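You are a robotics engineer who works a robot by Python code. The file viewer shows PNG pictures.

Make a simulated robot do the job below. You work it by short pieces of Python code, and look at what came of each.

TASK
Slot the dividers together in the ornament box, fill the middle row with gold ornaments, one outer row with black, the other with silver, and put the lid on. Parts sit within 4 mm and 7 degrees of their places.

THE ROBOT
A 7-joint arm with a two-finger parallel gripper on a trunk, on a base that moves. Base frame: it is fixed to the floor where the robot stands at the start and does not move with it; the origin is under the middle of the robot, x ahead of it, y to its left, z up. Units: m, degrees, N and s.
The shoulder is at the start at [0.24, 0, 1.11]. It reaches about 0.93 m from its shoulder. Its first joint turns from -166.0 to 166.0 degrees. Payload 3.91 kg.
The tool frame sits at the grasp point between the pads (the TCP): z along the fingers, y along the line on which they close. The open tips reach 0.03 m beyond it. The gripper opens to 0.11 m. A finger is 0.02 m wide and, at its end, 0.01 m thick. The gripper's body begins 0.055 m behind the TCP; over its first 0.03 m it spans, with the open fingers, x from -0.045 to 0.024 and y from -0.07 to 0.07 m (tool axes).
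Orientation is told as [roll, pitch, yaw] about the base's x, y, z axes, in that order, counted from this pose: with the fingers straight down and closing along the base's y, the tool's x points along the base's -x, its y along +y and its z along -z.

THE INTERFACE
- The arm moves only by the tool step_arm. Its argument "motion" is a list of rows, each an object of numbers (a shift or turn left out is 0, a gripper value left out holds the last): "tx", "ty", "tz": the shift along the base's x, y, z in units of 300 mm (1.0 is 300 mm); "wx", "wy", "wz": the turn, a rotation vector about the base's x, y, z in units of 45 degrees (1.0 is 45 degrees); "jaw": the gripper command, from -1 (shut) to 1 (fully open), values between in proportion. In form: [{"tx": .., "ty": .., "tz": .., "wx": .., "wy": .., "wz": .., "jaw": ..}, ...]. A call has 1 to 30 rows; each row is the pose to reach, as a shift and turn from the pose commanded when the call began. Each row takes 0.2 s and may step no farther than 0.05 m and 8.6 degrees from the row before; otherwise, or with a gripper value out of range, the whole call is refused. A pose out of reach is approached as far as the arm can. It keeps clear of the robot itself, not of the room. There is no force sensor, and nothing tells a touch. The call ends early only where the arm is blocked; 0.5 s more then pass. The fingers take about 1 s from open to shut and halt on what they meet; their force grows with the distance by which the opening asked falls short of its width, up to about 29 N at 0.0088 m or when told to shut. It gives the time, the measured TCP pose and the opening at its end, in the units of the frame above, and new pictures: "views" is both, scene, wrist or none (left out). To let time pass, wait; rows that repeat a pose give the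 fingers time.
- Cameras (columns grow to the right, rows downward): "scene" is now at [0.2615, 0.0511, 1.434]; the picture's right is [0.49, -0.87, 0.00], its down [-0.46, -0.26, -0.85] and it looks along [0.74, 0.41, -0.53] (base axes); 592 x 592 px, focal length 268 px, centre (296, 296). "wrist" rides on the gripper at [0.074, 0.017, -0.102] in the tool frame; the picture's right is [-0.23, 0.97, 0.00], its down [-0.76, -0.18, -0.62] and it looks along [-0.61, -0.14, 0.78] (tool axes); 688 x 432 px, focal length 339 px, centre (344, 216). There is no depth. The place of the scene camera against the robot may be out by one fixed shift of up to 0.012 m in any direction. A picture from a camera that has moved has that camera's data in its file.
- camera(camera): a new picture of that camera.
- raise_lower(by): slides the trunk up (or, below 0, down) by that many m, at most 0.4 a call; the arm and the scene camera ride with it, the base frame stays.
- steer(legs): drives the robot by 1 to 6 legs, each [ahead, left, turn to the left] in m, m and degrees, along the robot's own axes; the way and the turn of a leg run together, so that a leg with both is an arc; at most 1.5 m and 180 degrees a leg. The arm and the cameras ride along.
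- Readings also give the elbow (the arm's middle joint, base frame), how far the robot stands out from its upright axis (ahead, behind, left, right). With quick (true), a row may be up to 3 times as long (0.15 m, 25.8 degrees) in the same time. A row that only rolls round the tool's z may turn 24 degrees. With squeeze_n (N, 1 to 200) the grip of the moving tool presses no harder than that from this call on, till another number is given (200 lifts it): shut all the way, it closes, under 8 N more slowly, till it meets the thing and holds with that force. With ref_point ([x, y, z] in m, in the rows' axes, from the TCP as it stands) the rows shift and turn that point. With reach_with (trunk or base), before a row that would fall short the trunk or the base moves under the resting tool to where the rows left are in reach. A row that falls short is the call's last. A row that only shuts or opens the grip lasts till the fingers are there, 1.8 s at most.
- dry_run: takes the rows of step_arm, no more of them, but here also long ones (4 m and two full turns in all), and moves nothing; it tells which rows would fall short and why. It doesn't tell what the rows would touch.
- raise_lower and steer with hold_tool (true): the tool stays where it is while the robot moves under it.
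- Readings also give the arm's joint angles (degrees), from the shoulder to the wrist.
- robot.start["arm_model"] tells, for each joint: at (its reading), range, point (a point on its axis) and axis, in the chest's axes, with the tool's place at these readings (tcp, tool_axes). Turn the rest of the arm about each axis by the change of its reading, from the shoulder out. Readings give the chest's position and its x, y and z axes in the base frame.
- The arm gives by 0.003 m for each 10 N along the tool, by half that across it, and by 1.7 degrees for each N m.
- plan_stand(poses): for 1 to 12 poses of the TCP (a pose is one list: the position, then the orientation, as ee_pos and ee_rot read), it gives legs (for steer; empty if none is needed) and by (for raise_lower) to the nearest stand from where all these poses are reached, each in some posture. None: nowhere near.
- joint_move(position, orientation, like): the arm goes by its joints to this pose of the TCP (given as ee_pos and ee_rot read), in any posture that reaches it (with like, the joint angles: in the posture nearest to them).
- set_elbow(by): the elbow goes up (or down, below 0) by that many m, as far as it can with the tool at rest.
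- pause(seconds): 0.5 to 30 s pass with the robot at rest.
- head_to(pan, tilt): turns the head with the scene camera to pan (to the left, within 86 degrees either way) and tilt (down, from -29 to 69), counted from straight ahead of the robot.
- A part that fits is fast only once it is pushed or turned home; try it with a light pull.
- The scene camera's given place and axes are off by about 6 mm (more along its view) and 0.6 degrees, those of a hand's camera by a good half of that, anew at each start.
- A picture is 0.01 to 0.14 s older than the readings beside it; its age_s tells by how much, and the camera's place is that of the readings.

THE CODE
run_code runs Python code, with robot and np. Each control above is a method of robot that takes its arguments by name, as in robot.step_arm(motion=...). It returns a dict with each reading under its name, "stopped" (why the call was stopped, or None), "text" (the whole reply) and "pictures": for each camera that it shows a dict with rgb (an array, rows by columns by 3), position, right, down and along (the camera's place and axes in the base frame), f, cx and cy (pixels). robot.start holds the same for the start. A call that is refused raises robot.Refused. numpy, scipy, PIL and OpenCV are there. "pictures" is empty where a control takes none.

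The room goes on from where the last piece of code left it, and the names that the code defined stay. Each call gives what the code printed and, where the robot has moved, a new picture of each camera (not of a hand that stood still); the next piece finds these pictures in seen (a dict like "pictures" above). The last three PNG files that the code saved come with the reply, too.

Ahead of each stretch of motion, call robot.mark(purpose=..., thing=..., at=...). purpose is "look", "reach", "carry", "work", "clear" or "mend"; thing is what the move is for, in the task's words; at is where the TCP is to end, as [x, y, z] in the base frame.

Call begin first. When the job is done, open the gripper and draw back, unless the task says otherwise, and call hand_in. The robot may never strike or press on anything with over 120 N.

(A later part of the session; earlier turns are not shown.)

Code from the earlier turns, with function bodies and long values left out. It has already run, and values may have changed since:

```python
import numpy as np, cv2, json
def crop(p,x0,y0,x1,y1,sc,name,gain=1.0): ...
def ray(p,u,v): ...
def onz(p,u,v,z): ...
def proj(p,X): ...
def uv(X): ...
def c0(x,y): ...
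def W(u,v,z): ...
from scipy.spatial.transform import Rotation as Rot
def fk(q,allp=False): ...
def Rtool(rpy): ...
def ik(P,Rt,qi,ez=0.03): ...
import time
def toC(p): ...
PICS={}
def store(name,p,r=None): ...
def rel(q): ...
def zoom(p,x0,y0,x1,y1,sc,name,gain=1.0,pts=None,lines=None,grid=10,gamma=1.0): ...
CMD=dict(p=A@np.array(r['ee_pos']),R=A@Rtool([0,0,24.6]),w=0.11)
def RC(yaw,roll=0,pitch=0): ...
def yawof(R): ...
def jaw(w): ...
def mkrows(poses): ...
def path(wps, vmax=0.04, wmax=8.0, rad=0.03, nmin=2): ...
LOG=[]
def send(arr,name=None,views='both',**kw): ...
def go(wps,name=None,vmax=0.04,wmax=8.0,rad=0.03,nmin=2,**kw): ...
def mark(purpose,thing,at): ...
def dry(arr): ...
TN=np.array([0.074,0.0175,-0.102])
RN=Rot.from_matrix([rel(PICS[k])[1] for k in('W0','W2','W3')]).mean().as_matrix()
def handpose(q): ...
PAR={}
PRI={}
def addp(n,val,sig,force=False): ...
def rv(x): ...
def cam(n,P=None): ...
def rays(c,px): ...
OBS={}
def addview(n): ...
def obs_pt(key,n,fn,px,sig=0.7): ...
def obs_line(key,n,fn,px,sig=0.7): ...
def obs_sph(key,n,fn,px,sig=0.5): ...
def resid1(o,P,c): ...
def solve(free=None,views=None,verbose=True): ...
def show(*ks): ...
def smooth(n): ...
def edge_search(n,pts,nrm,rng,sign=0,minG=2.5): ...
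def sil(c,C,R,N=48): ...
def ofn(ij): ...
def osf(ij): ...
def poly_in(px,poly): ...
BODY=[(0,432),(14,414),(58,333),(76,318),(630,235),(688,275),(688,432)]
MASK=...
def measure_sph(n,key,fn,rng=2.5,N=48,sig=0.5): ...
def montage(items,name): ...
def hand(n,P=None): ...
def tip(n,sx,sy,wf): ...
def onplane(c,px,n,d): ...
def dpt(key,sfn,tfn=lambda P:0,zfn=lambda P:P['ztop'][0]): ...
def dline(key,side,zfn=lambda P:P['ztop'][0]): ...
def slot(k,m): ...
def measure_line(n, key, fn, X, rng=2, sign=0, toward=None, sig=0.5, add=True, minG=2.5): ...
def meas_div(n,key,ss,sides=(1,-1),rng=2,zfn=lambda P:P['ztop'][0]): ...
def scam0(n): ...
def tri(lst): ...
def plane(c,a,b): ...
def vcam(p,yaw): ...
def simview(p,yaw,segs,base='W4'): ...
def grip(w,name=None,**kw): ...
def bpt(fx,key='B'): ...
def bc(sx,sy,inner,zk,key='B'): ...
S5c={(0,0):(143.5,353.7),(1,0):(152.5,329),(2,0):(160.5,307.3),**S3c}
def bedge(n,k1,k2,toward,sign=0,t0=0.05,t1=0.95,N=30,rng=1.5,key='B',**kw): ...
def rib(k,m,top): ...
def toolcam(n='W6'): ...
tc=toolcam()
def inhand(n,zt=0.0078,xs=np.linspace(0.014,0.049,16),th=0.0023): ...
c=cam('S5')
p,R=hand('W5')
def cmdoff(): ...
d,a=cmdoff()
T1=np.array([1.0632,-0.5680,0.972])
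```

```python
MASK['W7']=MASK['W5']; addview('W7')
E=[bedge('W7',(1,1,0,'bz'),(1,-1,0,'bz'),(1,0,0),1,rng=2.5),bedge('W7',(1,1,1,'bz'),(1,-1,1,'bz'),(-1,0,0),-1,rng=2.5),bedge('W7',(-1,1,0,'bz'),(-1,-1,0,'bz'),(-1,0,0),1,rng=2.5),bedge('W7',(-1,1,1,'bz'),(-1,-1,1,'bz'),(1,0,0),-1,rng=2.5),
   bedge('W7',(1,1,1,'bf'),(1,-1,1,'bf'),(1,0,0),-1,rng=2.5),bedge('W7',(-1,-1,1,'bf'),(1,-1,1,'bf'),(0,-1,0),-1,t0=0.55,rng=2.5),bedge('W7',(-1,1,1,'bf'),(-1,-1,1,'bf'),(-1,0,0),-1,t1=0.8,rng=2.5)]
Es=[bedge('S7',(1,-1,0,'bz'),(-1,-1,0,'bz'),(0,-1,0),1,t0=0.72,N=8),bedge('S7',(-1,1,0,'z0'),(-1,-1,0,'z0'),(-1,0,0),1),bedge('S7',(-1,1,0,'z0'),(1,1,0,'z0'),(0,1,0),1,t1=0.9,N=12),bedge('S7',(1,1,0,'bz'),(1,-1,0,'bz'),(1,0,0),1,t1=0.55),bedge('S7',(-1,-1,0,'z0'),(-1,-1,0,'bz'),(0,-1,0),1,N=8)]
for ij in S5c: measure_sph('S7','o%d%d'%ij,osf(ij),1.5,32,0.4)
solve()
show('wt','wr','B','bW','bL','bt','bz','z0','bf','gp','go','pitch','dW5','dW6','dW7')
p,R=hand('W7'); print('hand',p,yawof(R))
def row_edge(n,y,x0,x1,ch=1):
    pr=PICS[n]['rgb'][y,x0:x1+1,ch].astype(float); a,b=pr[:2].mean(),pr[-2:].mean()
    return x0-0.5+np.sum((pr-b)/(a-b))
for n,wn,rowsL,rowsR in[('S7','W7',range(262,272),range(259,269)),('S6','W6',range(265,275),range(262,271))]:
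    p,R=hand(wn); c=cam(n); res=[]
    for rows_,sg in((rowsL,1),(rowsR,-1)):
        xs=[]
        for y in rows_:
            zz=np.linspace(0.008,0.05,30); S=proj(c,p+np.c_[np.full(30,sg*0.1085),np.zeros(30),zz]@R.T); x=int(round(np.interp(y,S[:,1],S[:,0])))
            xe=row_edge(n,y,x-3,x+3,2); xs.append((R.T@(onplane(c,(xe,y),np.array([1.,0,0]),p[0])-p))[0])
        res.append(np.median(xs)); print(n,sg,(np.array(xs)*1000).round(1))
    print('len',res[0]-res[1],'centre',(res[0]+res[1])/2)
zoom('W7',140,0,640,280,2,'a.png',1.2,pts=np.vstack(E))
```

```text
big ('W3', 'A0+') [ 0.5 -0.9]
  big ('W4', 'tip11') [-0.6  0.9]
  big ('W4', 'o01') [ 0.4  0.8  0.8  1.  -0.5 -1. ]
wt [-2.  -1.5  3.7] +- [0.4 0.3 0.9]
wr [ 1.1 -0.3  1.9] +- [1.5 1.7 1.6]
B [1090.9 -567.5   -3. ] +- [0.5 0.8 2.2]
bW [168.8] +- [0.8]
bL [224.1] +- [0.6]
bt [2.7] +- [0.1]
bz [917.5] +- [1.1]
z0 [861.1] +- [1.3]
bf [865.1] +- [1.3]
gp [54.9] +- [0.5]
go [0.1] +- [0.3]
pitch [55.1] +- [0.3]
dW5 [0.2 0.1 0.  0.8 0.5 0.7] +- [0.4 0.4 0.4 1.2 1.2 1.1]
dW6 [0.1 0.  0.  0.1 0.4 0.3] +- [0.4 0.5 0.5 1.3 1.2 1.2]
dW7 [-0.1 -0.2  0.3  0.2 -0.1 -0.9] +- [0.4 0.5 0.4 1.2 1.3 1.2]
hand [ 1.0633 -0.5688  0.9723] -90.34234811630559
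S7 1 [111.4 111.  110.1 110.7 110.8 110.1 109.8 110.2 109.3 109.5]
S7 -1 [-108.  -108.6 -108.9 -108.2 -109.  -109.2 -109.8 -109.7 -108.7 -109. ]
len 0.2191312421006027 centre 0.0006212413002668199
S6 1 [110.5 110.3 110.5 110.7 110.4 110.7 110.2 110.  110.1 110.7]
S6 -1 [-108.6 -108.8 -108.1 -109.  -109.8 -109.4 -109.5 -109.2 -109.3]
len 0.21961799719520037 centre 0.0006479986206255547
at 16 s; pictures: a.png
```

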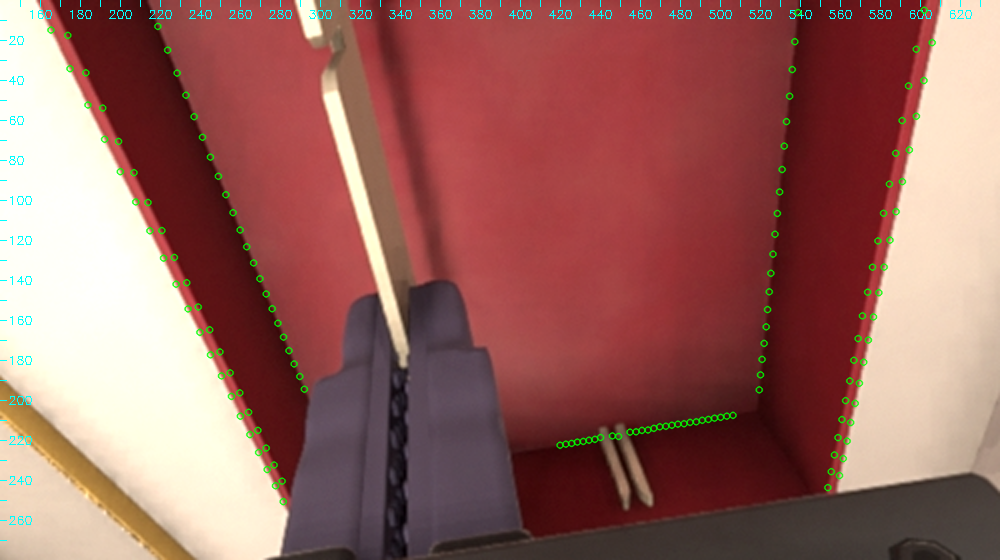

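```python
T1=np.array([1.0633,-0.5674,0.962])
r=send([np.r_[T1[:2],0.9705,-90.1,0],np.r_[T1[:2],0.966,-90.1,0],np.r_[T1,-90.1,0]],'8')
zoom('S8',310,240,430,310,10,'a.png',1.3)
montage([('W8',280,0,370,190,4),('W7',280,0,370,190,4)],'c.png')
```

```text
8 t 17.3 cmd [ 1.0633 -0.5674  0.962 ] -90.1 err mm [ 0.5 -0.   0.1] deg [-0.2  0.  -0.1] w 0.0018 q [59.9, 94.8, -87.3, 77.1, -86.0, 93.8, -72.8] chest z 1.1095
at 17 s; pictures: scene, wrist, a.png, c.png
```

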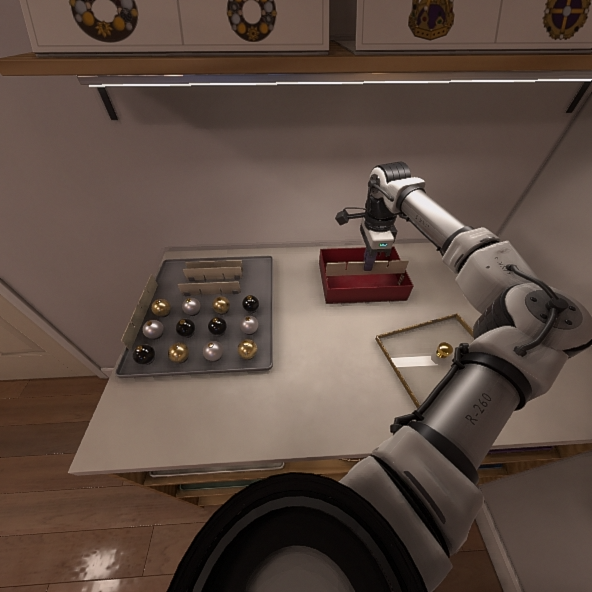

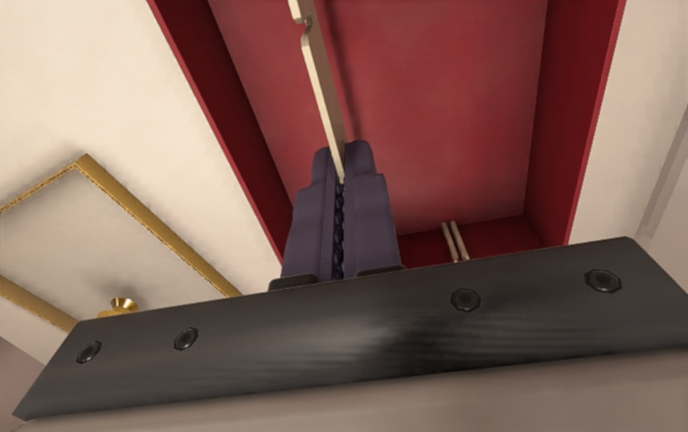

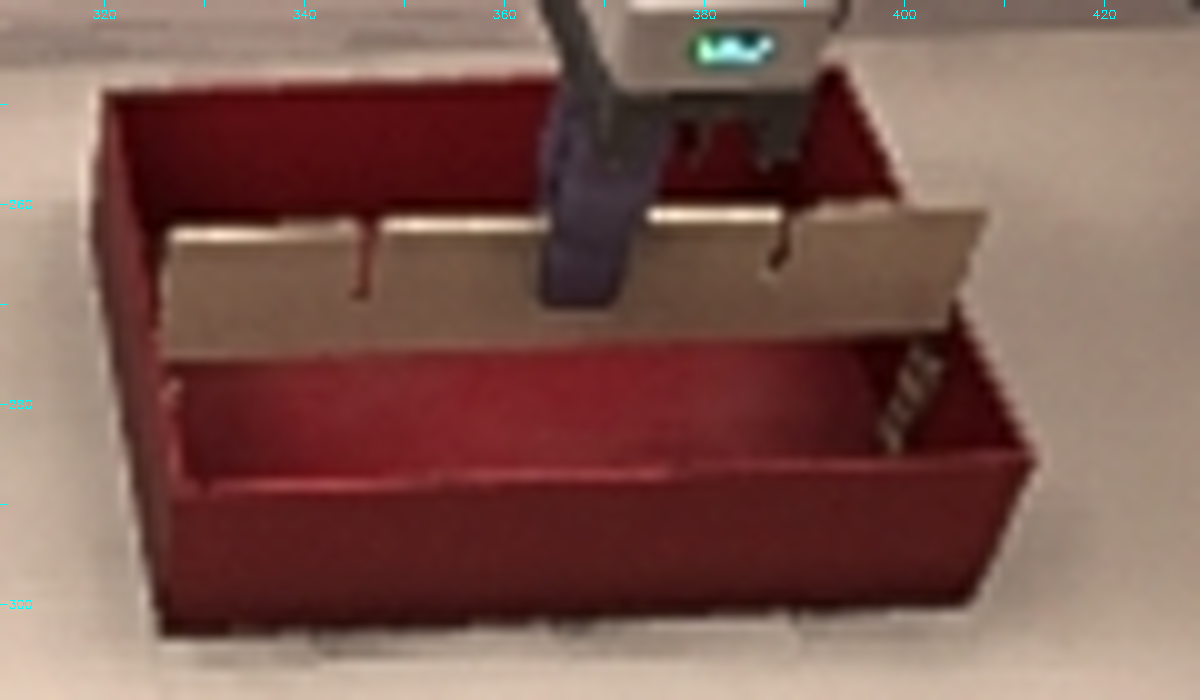

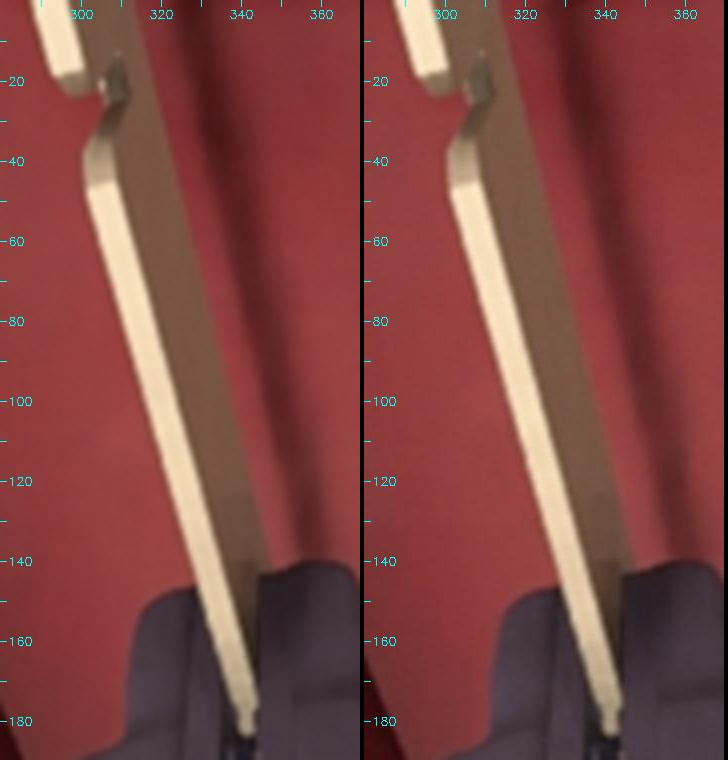

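```python
def allbox(n,key,rng=2.5,fl=True):
    E=[bedge(n,(1,1,0,'bz'),(1,-1,0,'bz'),(1,0,0),1,rng=rng,key=key),bedge(n,(-1,1,0,'bz'),(-1,-1,0,'bz'),(-1,0,0),1,rng=rng,key=key),
       bedge(n,(-1,-1,0,'bz'),(1,-1,0,'bz'),(0,-1,0),1,rng=rng,key=key),
       bedge(n,(1,1,1,'bz'),(1,-1,1,'bz'),(-1,0,0),-1,rng=rng,key=key),bedge(n,(-1,1,1,'bz'),(-1,-1,1,'bz'),(1,0,0),-1,rng=rng,key=key)]
    if fl: E+=[bedge(n,(1,1,1,'bf'),(1,-1,1,'bf'),(1,0,0),-1,rng=rng,key=key),bedge(n,(-1,-1,1,'bf'),(1,-1,1,'bf'),(0,-1,0),-1,t0=0.55,rng=rng,key=key),bedge(n,(-1,1,1,'bf'),(-1,-1,1,'bf'),(-1,0,0),-1,t1=0.8,rng=rng,key=key)]
    return np.vstack(E)
def scenebox(n,key):
    E=[bedge(n,(1,-1,0,'bz'),(-1,-1,0,'bz'),(0,-1,0),1,t0=0.72,N=8,key=key),bedge(n,(-1,1,0,'z0'),(-1,-1,0,'z0'),(-1,0,0),1,key=key),bedge(n,(-1,1,0,'z0'),(1,1,0,'z0'),(0,1,0),1,t1=0.9,N=12,key=key),bedge(n,(1,1,0,'bz'),(1,-1,0,'bz'),(1,0,0),1,t1=0.5,key=key),bedge(n,(-1,-1,0,'z0'),(-1,-1,0,'bz'),(0,-1,0),1,N=8,key=key)]
    return np.vstack(E)
addp('B8',PAR['B'],[0.01,0.01,0.05]); MASK['W8']=MASK['W5']; addview('W8')
E=allbox('W8','B8'); scenebox('S8','B8')
for ij in S5c: measure_sph('S8','o%d%d'%ij,osf(ij),1.5,32,0.4)
solve(['B8','dW8','dS8'],['W8','S8']); show('B','B8','dW8','dS8','dS7')
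p,R=hand('W8'); print(p,yawof(R))
d=PICS['S8']['rgb'].astype(int)-PICS['S7']['rgb']; d=np.clip(128+2*d,0,255).astype(np.uint8)
zoom(dict(rgb=d),100,230,520,420,3,'a.png')
```

```text
B [1090.9 -567.5   -3. ] +- [0.5 0.8 2.2]
B8 [1091.1 -567.1   -0.3] +- [0.5 0.5 1.9]
dW8 [-0.   0.3  1.1  0.7 -0.3 -0.2] +- [0.5 0.5 0.1 1.2 1.3 1.4]
dS8 [-0.1 -0.   0.3 -0.1  0.1  0. ] +- [0.3 0.3 0.5 0.4 0.5 0.4]
dS7 [-0.1  0.   0.  -0.1  0.1  0. ] +- [0.3 0.3 0.6 0.4 0.5 0.5]
[ 1.0635 -0.5668  0.9633] -90.12555157628236
at 17 s; pictures: a.png
```

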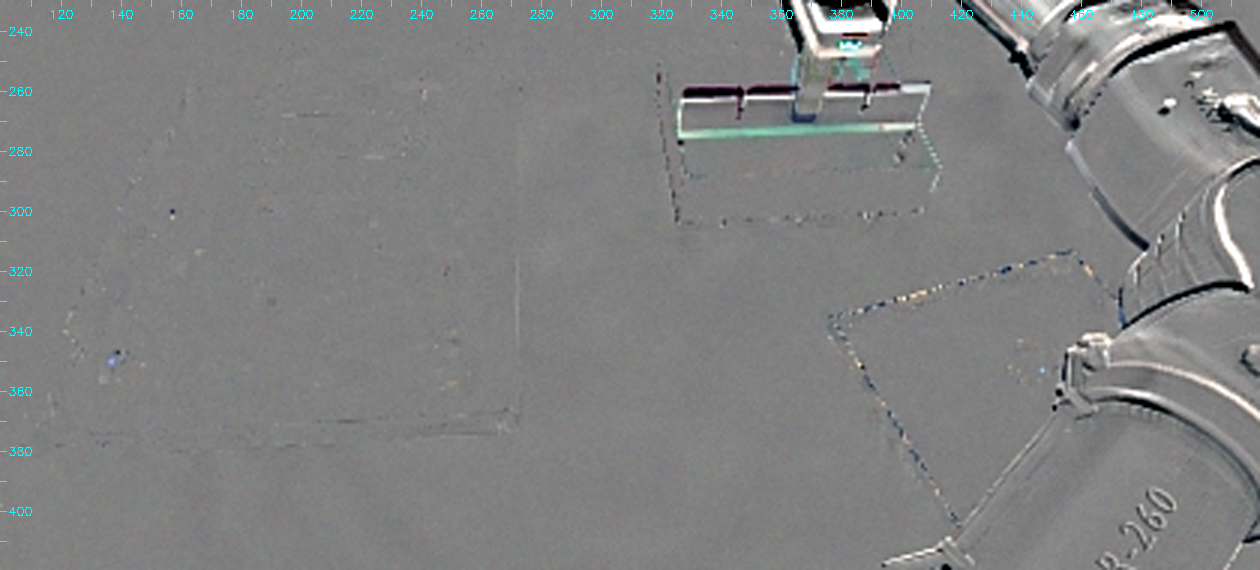

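```python
mark('carry','first long divider',(1.0634,-0.5676,0.913))
zs=[0.957,0.951,0.944,0.936,0.928,0.921,0.916,0.913]
r=send([np.r_[1.0634,-0.5676,z,-90.05,0] for z in zs],'9')
zoom('S9',310,240,430,310,10,'a.png',1.3)
montage([('W9',280,0,370,190,4),('W8',280,0,370,190,4)],'c.png')
```

```text
9 t 19.2 cmd [ 1.0634 -0.5676  0.913 ] -90.0 err mm [-0.5  0.2  2. ] deg [0.2 0.  0.3] w 0.0018 q [60.1, 91.3, -90.1, 77.7, -88.6, 90.1, -72.8] chest z 1.1096
at 19 s; pictures: scene, wrist, a.png, c.png
```

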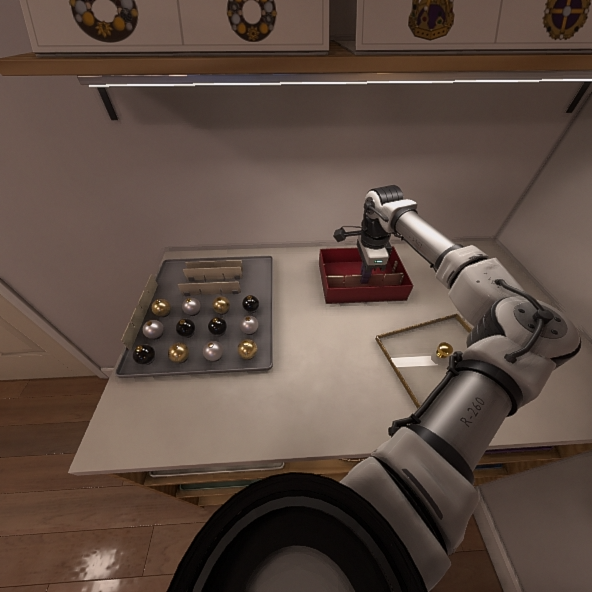

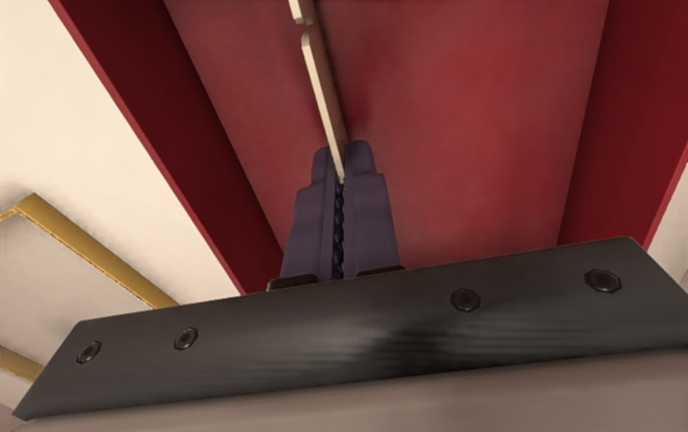

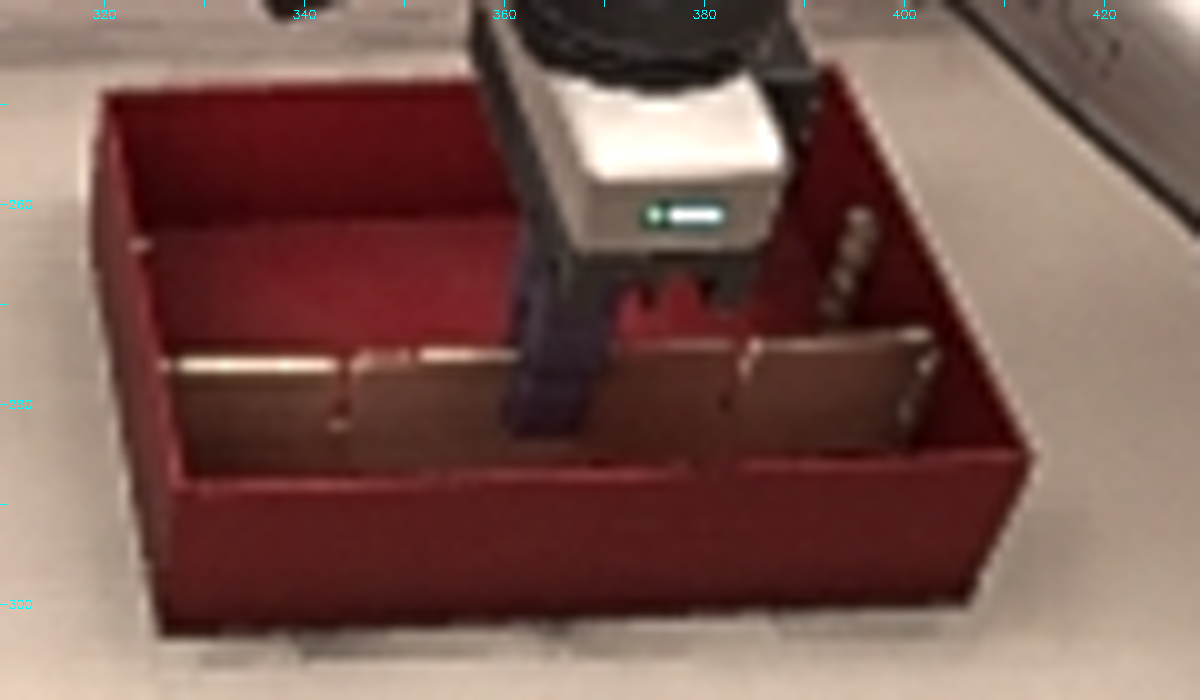

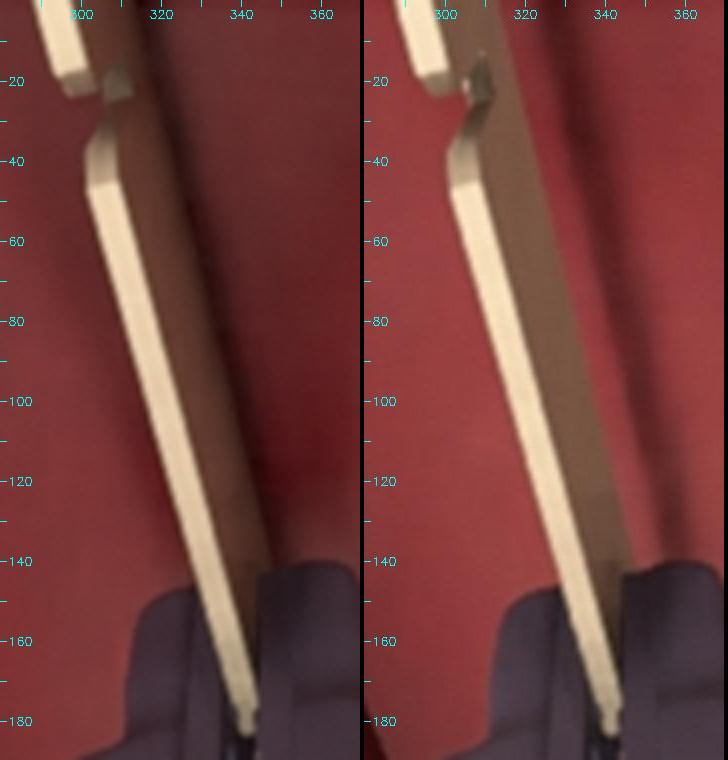

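```python
PICS['W9']['contact']=True
addp('B9',PAR['B8'],[0.01,0.01,0.05]); MASK['W9']=MASK['W5']; addview('W9'); PRI['dW9'][1][2]=0.003
E=allbox('W9','B9',rng=4); scenebox('S9','B9')
for ij in S5c: measure_sph('S9','o%d%d'%ij,osf(ij),1.5,32,0.4)
solve(['B9','dW9','dS9'],['W9','S9']); show('B8','B9','dW9'); print(hand('W9')[0])
zoom('S9',110,250,280,360,7,'a.png',1.3)
c=cam('S9')
```

```text
big ('W9', "((1, 1, 1, 'bz'), (1, -1, 1, 'bz'))") [-6.4 -6.2 -6.2 -6.1 -5.9]
  big ('W9', "((1, 1, 1, 'bf'), (1, -1, 1, 'bf'))") [1.7 1.6 1.5 1.5 1.4 1.3]
B8 [1091.1 -567.1   -0.3] +- [0.5 0.5 1.9]
B9 [1091.1 -566.3   -3.9] +- [0.5 0.6 2.2]
dW9 [ 0.  -0.   1.  -0.1 -0.8 -0. ] +- [0.5 0.6 0.1 1.3 1.3 1.4]
[ 1.0633 -0.5672  0.9157]
at 19 s; pictures: a.png
```

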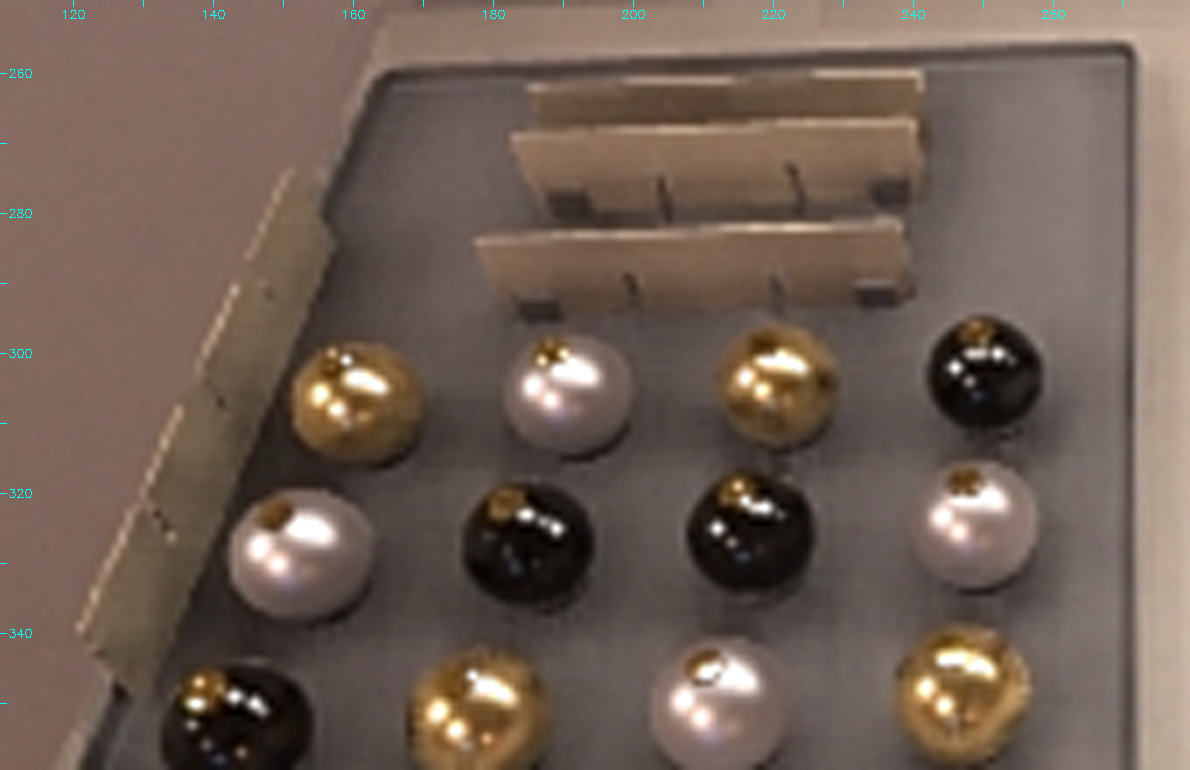

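```python
for k in [k for k in OBS if k[0]=='W9' and k[1]=="((1, 1, 1, 'bz'), (1, -1, 1, 'bz'))"]: del OBS[k]
zt=PAR['ztop'][0]
L2=[onz(c,*x,zt) for x in[(121,340.3),(151.3,273.7),(136.7,305.3)]]; print(L2)
for nm,a_,b_ in[('s1',(177.7,283.7),(238.3,281.3)),('s2',(182.7,269),(240.3,266.5)),('s3',(184.7,262),(241.3,259.8))]: print(nm,onz(c,*a_,zt),onz(c,*b_,zt))
G2=(L2[0]+L2[1])/2; print(G2)
mark('clear','first long divider',(1.0634,-0.5676,0.975))
r=grip(0.02)
mark('reach','second long divider',(G2[0],G2[1],0.915))
r=go([(1.0634,-0.5676,0.995,-90,0.02,0.8),(G2[0],G2[1],0.995,0,0.03)],'10',vmax=0.045)
```

```text
[array([0.8862, 0.022 , 0.9075]), array([1.105 , 0.0222, 0.9075]), array([0.989 , 0.0226, 0.9075])]
s1 [ 1.0604 -0.0605  0.9075] [ 1.0599 -0.2214  0.9075]
s2 [ 1.1197 -0.0604  0.9075] [ 1.1207 -0.2219  0.9075]
s3 [ 1.1504 -0.0592  0.9075] [ 1.1505 -0.2224  0.9075]
[0.9956 0.0221 0.9075]
None t 20.2 cmd [ 1.0634 -0.5676  0.913 ] -90.0 err mm [-0.2  0.6  0.2] deg [0.2 0.  0.1] w 0.0194 q [60.2, 91.2, -90.2, 77.8, -88.7, 89.9, -72.8] chest z 1.1095 
10 t 24.4 cmd [0.9956 0.0221 0.995 ] 0.0 err mm [1.2 1.9 0.5] deg [ 0.  -0.1  0.2] w 0.0345 q [-0.8, 97.7, -86.2, 71.8, -84.0, 96.0, -107.4] chest z 1.1086
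at 24 s; pictures: scene, wrist
```

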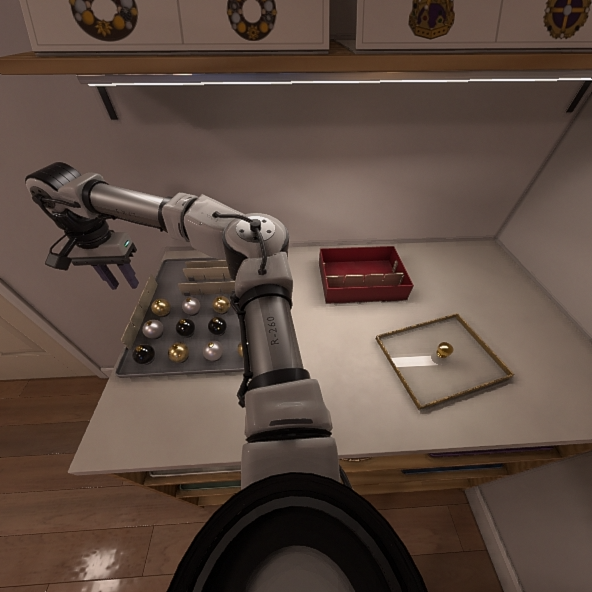

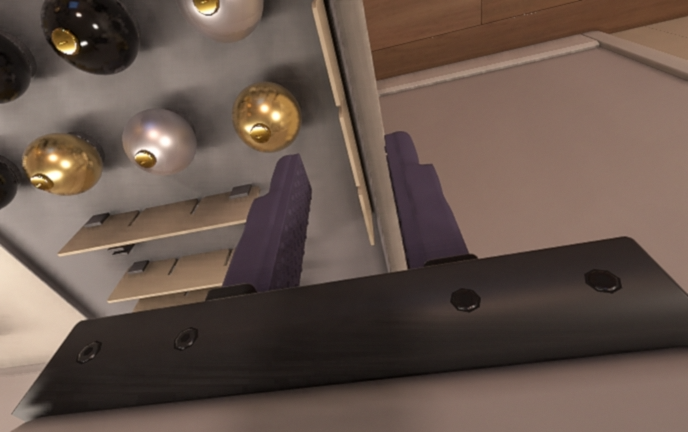

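```python
montage([('W10',295,0,395,130,7),('W10',320,125,420,255,7)],'a.png')
zoom('W10',40,170,280,320,5,'b.png',1.2)
zoom('S10',310,240,430,310,10,'c.png',1.3)
```

```text
at 24 s; pictures: a.png, b.png, c.png
```

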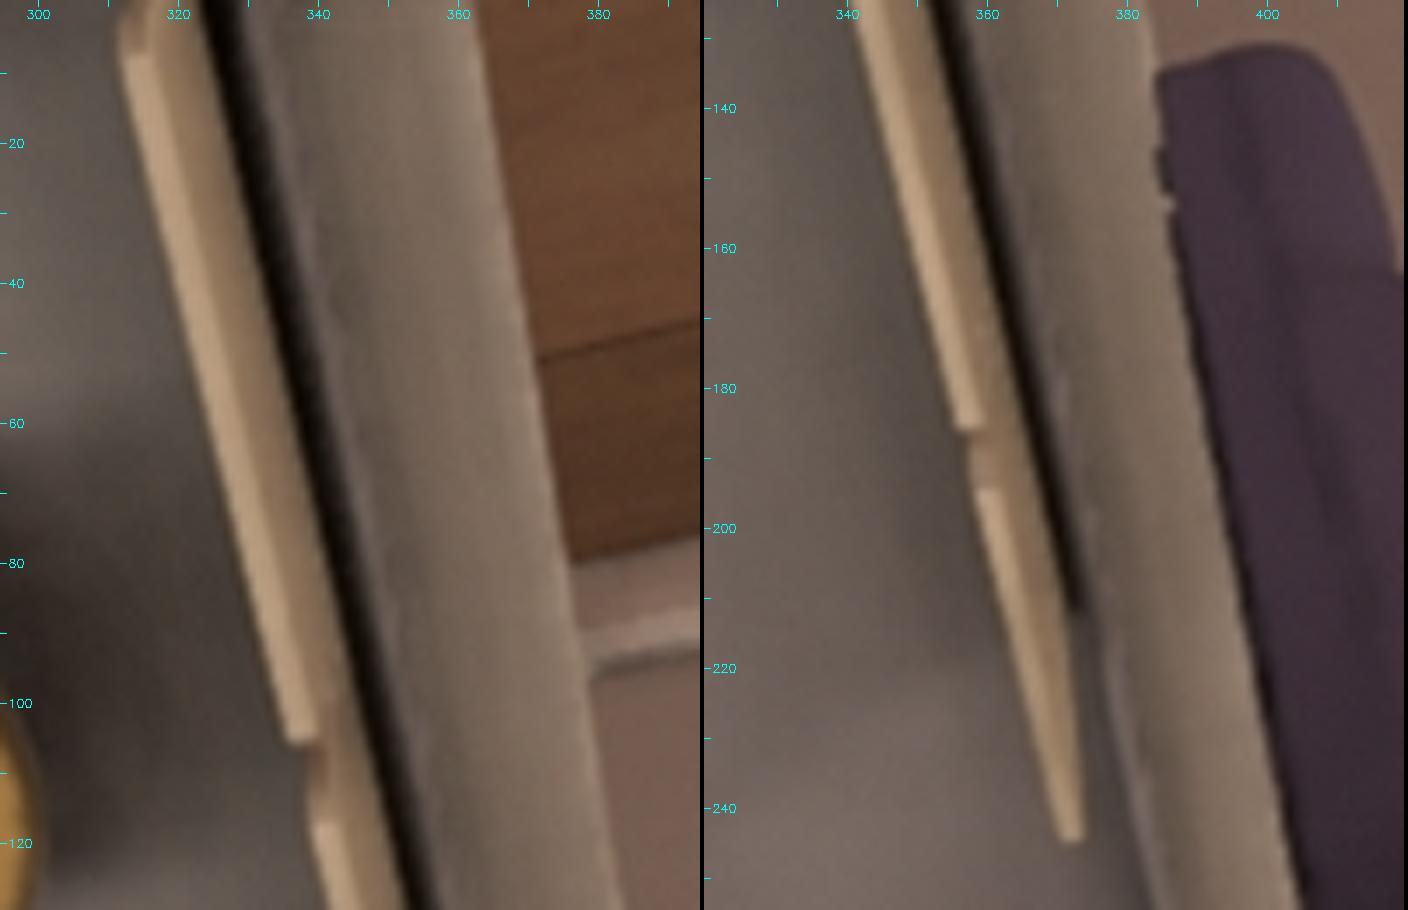

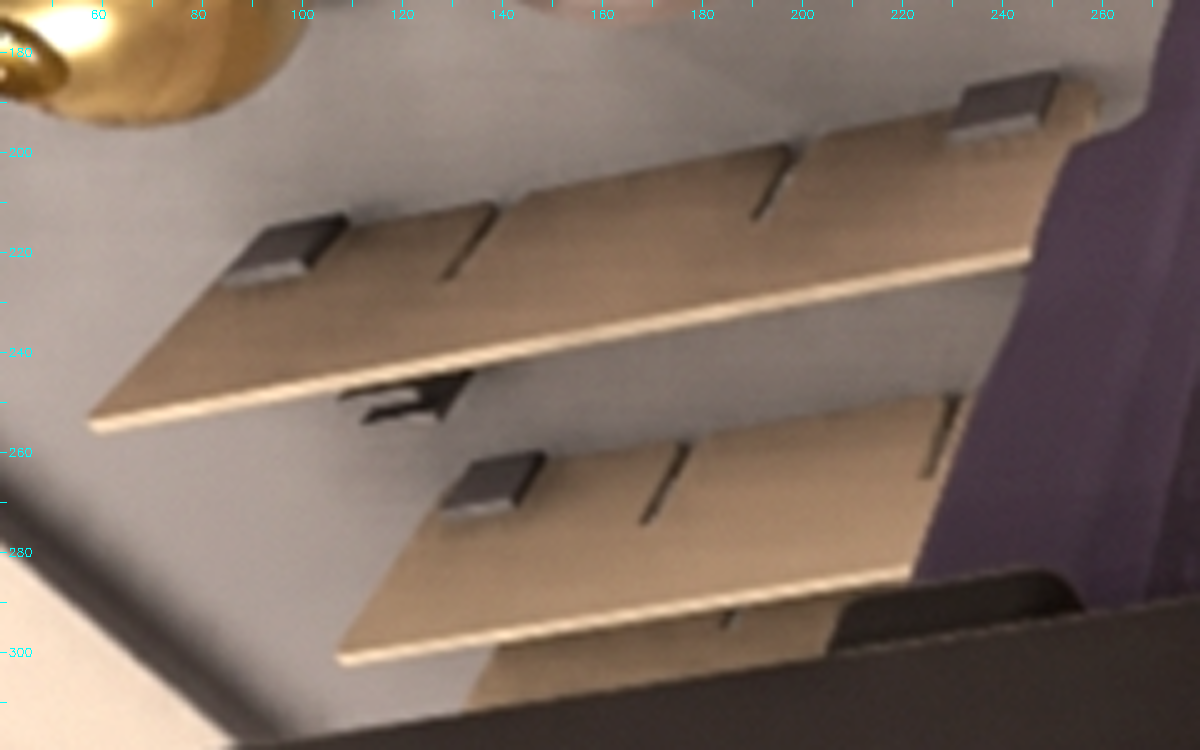

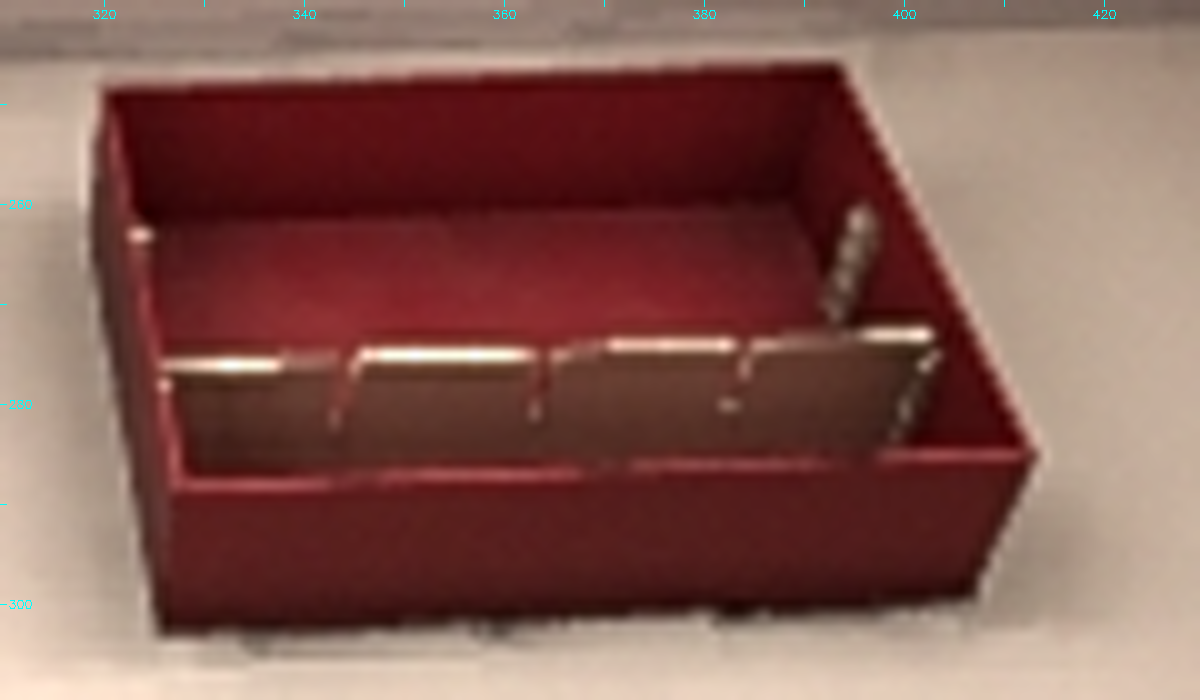

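```python
t0=time.time()
addp('A2',[0.9956,0.0221,0],[0.01,0.01,0.05])
for k,m,px in[(-1,1,(314.5,7.7)),(0,-1,(337.7,105.7)),(0,1,(340.8,116.7)),(1,-1,(357.5,186)),(1,1,(360,194))]: obs_pt(f'A2{k}{m}','W10',dpt('A2',slot(k,m)),px)
obs_pt('A2e','W10',dpt('A2',lambda P:P['LL'][0]/2),(372,245))
addp('LS',0.162,0.005); addp('zs',0.886,0.005)
for nm,u in(('s1',1.06),('s2',1.12),('s3',1.15)): addp(nm,[u,-0.141,np.pi/2],[0.01,0.01,0.03])
def send_(nm,sg): return dpt(nm,lambda P:sg*P['LS'][0]/2)
def sslot(nm,sg,face): return dpt(nm,lambda P:sg*P['pitch'][0]/2,lambda P:face*P['th'][0]/2,lambda P:P['zs'][0])
obs_pt('s1e','W10',send_('s1',-1),(57.5,255)); obs_pt('s2e','W10',send_('s2',-1),(107,301.7))
for nm,sg,px in[('s1',-1,(129,225.7)),('s1',1,(191.2,213.2)),('s2',-1,(169,274.2)),('s2',1,(225.3,265))]: obs_pt(f'{nm}sl{sg}','W10',sslot(nm,sg,1),px,1.0)
for nm,a_,b_ in[('s1',(177.7,283.7),(238.3,281.3)),('s2',(182.7,269),(240.3,266.5)),('s3',(184.7,262),(241.3,259.8))]:
    obs_pt(nm+'L','S9',send_(nm,1),a_); obs_pt(nm+'R','S9',send_(nm,-1),b_)
MASK['W10']=[BODY,[(300,152),(312,186),(300,292),(205,302),(222,284),(253,198),(268,192),(278,158)],[(384,134),(408,130),(420,163),(433,163),(470,256),(405,270)]]
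solve(['A2','s1','s2','s3','zs','LS','LL','dW10'],['W10','S9','W2'],False)
for it in range(2):
    e=[meas_div('W10','A2',np.r_[np.linspace(-0.05,-0.006,10),np.linspace(0.006,0.049,10),np.linspace(0.061,0.1,8)],sides=(-1,)),meas_div('W10','s1',np.linspace(-0.075,0.065,20),sides=(1,-1),rng=1.5),meas_div('W10','s2',np.linspace(-0.075,0.02,20),sides=(1,-1),rng=1.5)]
    e+=[measure_sph('W10','o%d%d'%ij,osf(ij),4-1.5*it) for ij in[(2,0),(2,1),(2,2),(1,0),(1,1)]]
    solve(verbose=it==1)
show('wt','wr','A2','s1','s2','s3','LL','LS','zs','pitch','th','ztop','oz','oR','dW10','B','B9')
print(hand('W10')[0],yawof(hand('W10')[1]),time.time()-t0)
zoom('W10',0,0,420,320,3,'a.png',1.2,pts=np.vstack(e))
```

```text
  big ('W3', 'o02') [ 0.9  1.1  1.1 -0.7  1.4  1.5]
  big ('W3', 'o13') [ 0.3 -0.8 -0.7  0.3 -0.6  0.9]
  big ('W2', 'Ae') [-0.6 -1.1]
  big ('W4', 'tip11') [-0.7  0.9]
  big ('W4', 'o01') [ 0.6  1.   0.9  1.1 -0.5 -0.9]
  big ('W10', 'o20') [ 1.2  1.2  1.5  1.5 -1.7 -1.8]
  big ('W10', 'o21') [ 0.7 -1.8 -1.  -1.1 -1.1  1. ]
wt [-2.2 -1.2  3.7] +- [0.3 0.2 0.8]
wr [ 1.5 -2.2  1.3] +- [1.2 1.3 1.3]
A2 [995.4  20.4  -3.2] +- [0.6 0.5 3. ]
s1 [1057.9 -141.5 1568.4] +- [0.6 0.8 3.9]
s2 [1118.  -141.7 1567. ] +- [0.8 0.8 6.6]
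s3 [1148.6 -141.5 1576. ] +- [ 2.4  1.6 20.2]
LL [214.] +- [1.4]
LS [160.7] +- [1.2]
zs [886.3] +- [1.2]
pitch [55.2] +- [0.2]
th [2.4] +- [0.1]
ztop [907.] +- [1.]
oz [886.3] +- [1.]
oR [21.2] +- [0.]
dW10 [-0.2 -0.   0.5 -0.8  0.  -1.1] +- [0.5 0.5 0.5 1.3 1.3 1.2]
B [1090.8 -567.5   -3.2] +- [0.4 0.7 1.9]
B9 [1091.  -566.4   -3.1] +- [0.5 0.9 2.6]
[0.9962 0.0236 0.996 ] 0.06727638309301769 94.07261514663696
at 24 s; pictures: a.png
```

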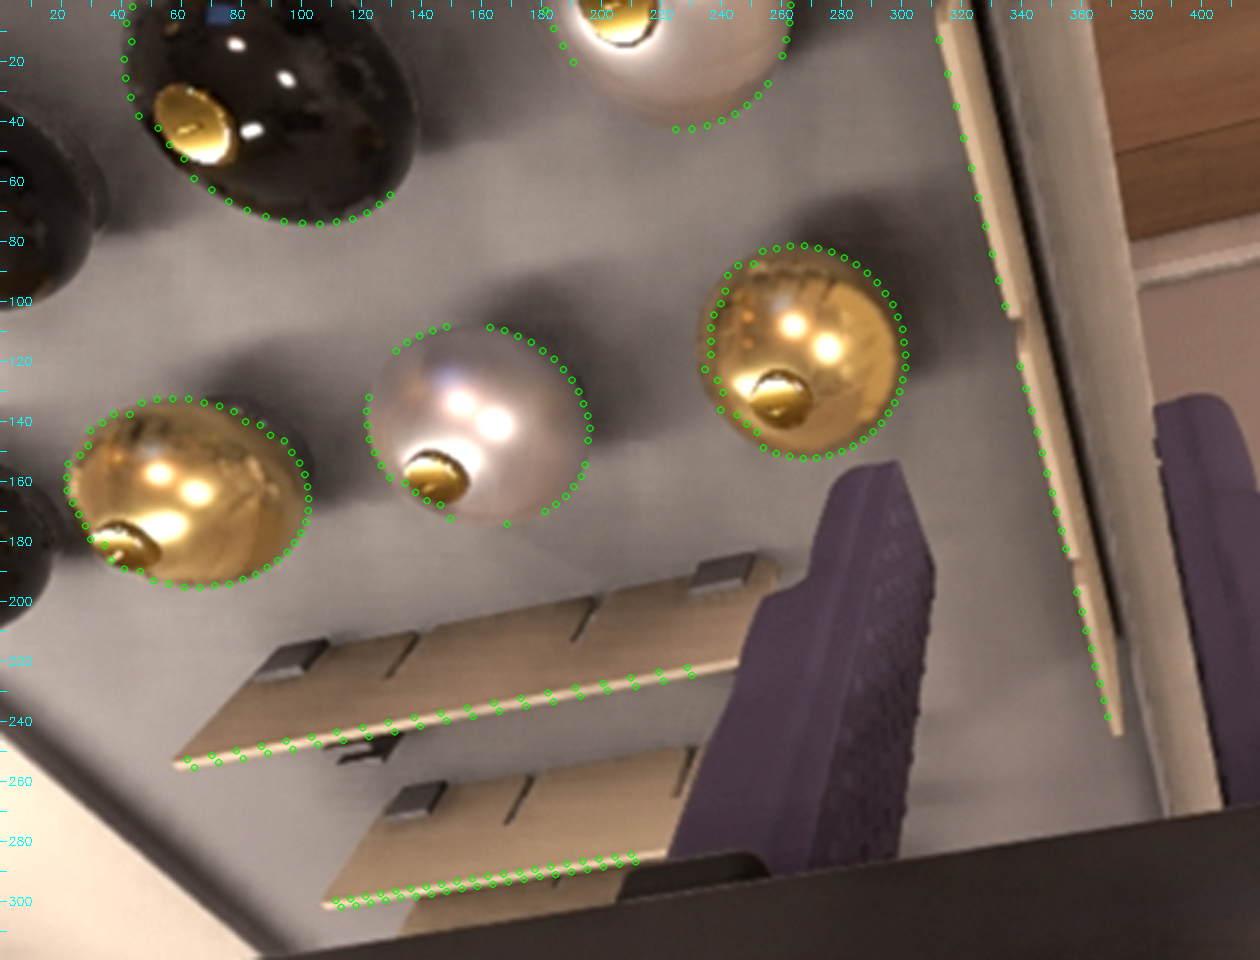

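```python
_path=path
def path(wps,vmax=0.04,wmax=8.0,rad=0.03,nmin=2):
    arr=_path(wps,vmax,wmax,rad,nmin)
    # make the opening change in one step per leg instead of creeping
    ws=[CMD['w']]+[w[4] for w in wps]; ch=[ws[0]]
    for w in ws[1:]:
        if abs(w-ch[-1])>1e-9: ch.append(w)
    k=0
    for x in arr:
        if k+1<len(ch) and abs(x[4]-ch[k])>0.03*abs(ch[k+1]-ch[k]): k+=1
        x[4]=ch[k]
    arr[-1,4]=ch[-1]
    return arr
G2=np.array([0.9951,0.0198,0.9145])
mark('reach','second long divider',G2)
r=go([(G2[0],G2[1],0.96,-0.2,0.022),(*G2,-0.2,0.022,0.5)],'11')
zoom('W11',230,0,430,280,4,'a.png',1.1)
inhand('W11')
```

```text
11 t 25.9 cmd [0.9951 0.0198 0.9145] -0.2 err mm [ 0.1  0.3 -0.1] deg [-0.  -0.1  0.4] w 0.0219 q [0.4, 91.9, -90.7, 74.6, -88.1, 89.9, -106.4] chest z 1.1086 
W11 side 1 angle 0.12 y@0 mm 1.22 y@.03 1.29 rms 0.05 16
W11 side -1 angle 0.43 y@0 mm -1.26 y@.03 -1.04 rms 0.03 16
at 26 s; pictures: scene, wrist, a.png
```

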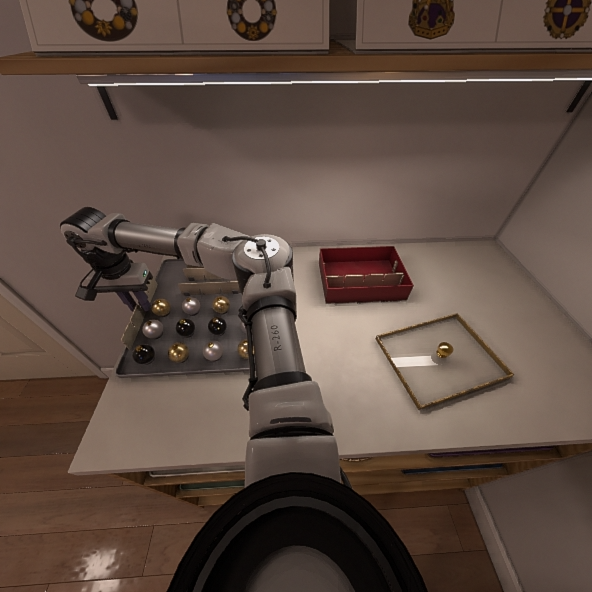

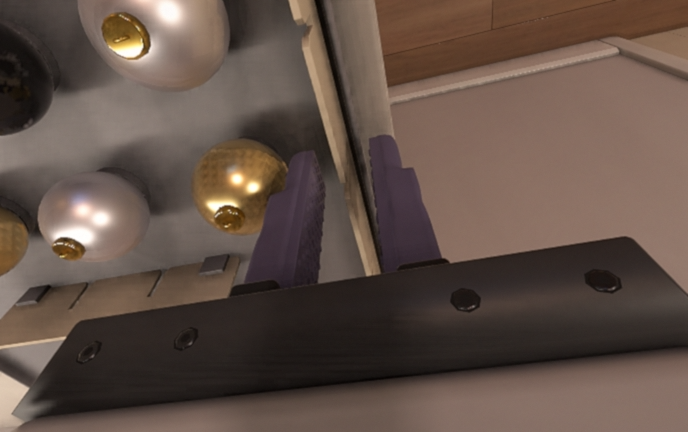

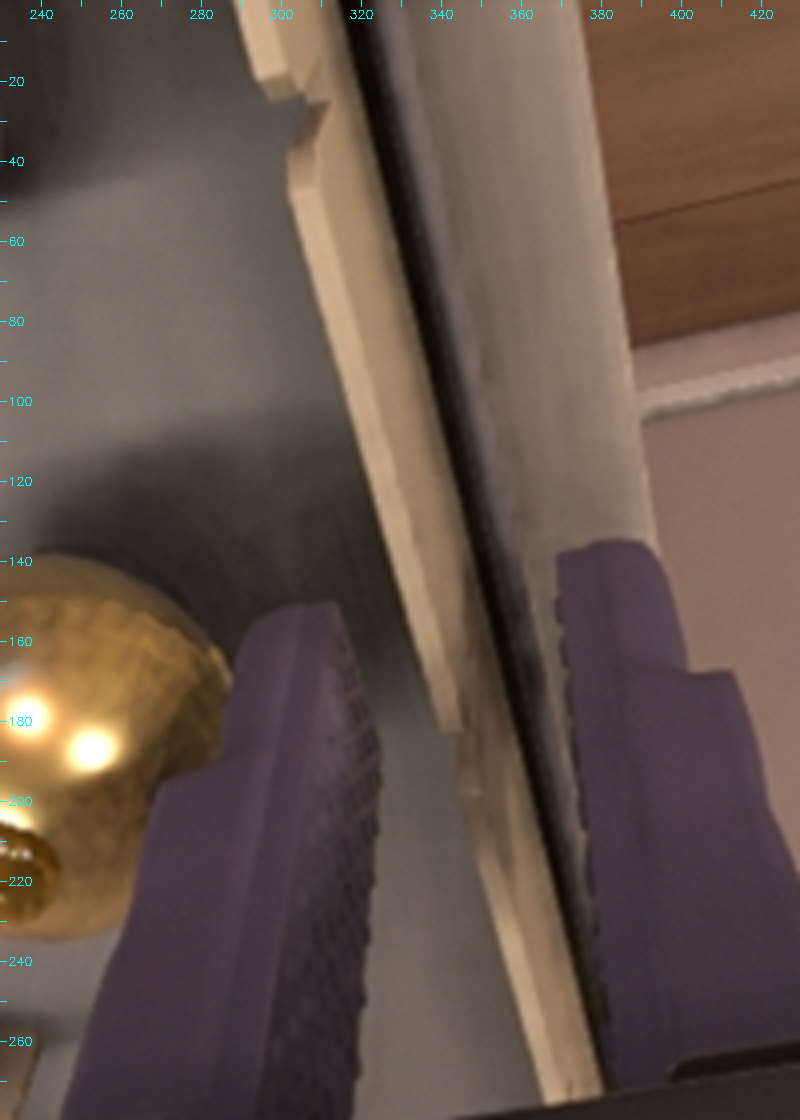

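```python
r=grip(0.0)
T2=np.array([1.1185,-0.5668,0.972])
mark('carry','second long divider',(T2[0],T2[1],0.913))
r=go([(G2[0],G2[1],0.94,-0.2,0,0.4),(G2[0],G2[1],0.995,-0.2,0),(T2[0],T2[1]+0.01,0.995,-90.2,0),(*T2,-90.2,0,0.35)],'12',vmax=0.045,rad=0.02)
zoom('S12',310,240,430,310,10,'a.png',1.3)
montage([('W12',280,0,370,190,4),('W8',280,0,370,190,4)],'c.png')
```

```text
None t 26.7 cmd [0.9951 0.0198 0.9145] -0.2 err mm [ 0.2  0.4 -0.3] deg [-0.1 -0.1 -0.1] w 0.0018 q [0.4, 91.9, -90.7, 74.5, -88.1, 89.9, -105.9] chest z 1.1086 
12 t 30.8 cmd [ 1.1185 -0.5668  0.972 ] -90.2 err mm [-0.7 -1.6  1.1] deg [0.  0.  0.4] w 0.0018 q [49.7, 95.4, -87.6, 60.2, -86.5, 94.8, -79.7] chest z 1.1104
at 31 s; pictures: scene, wrist, a.png, c.png
```

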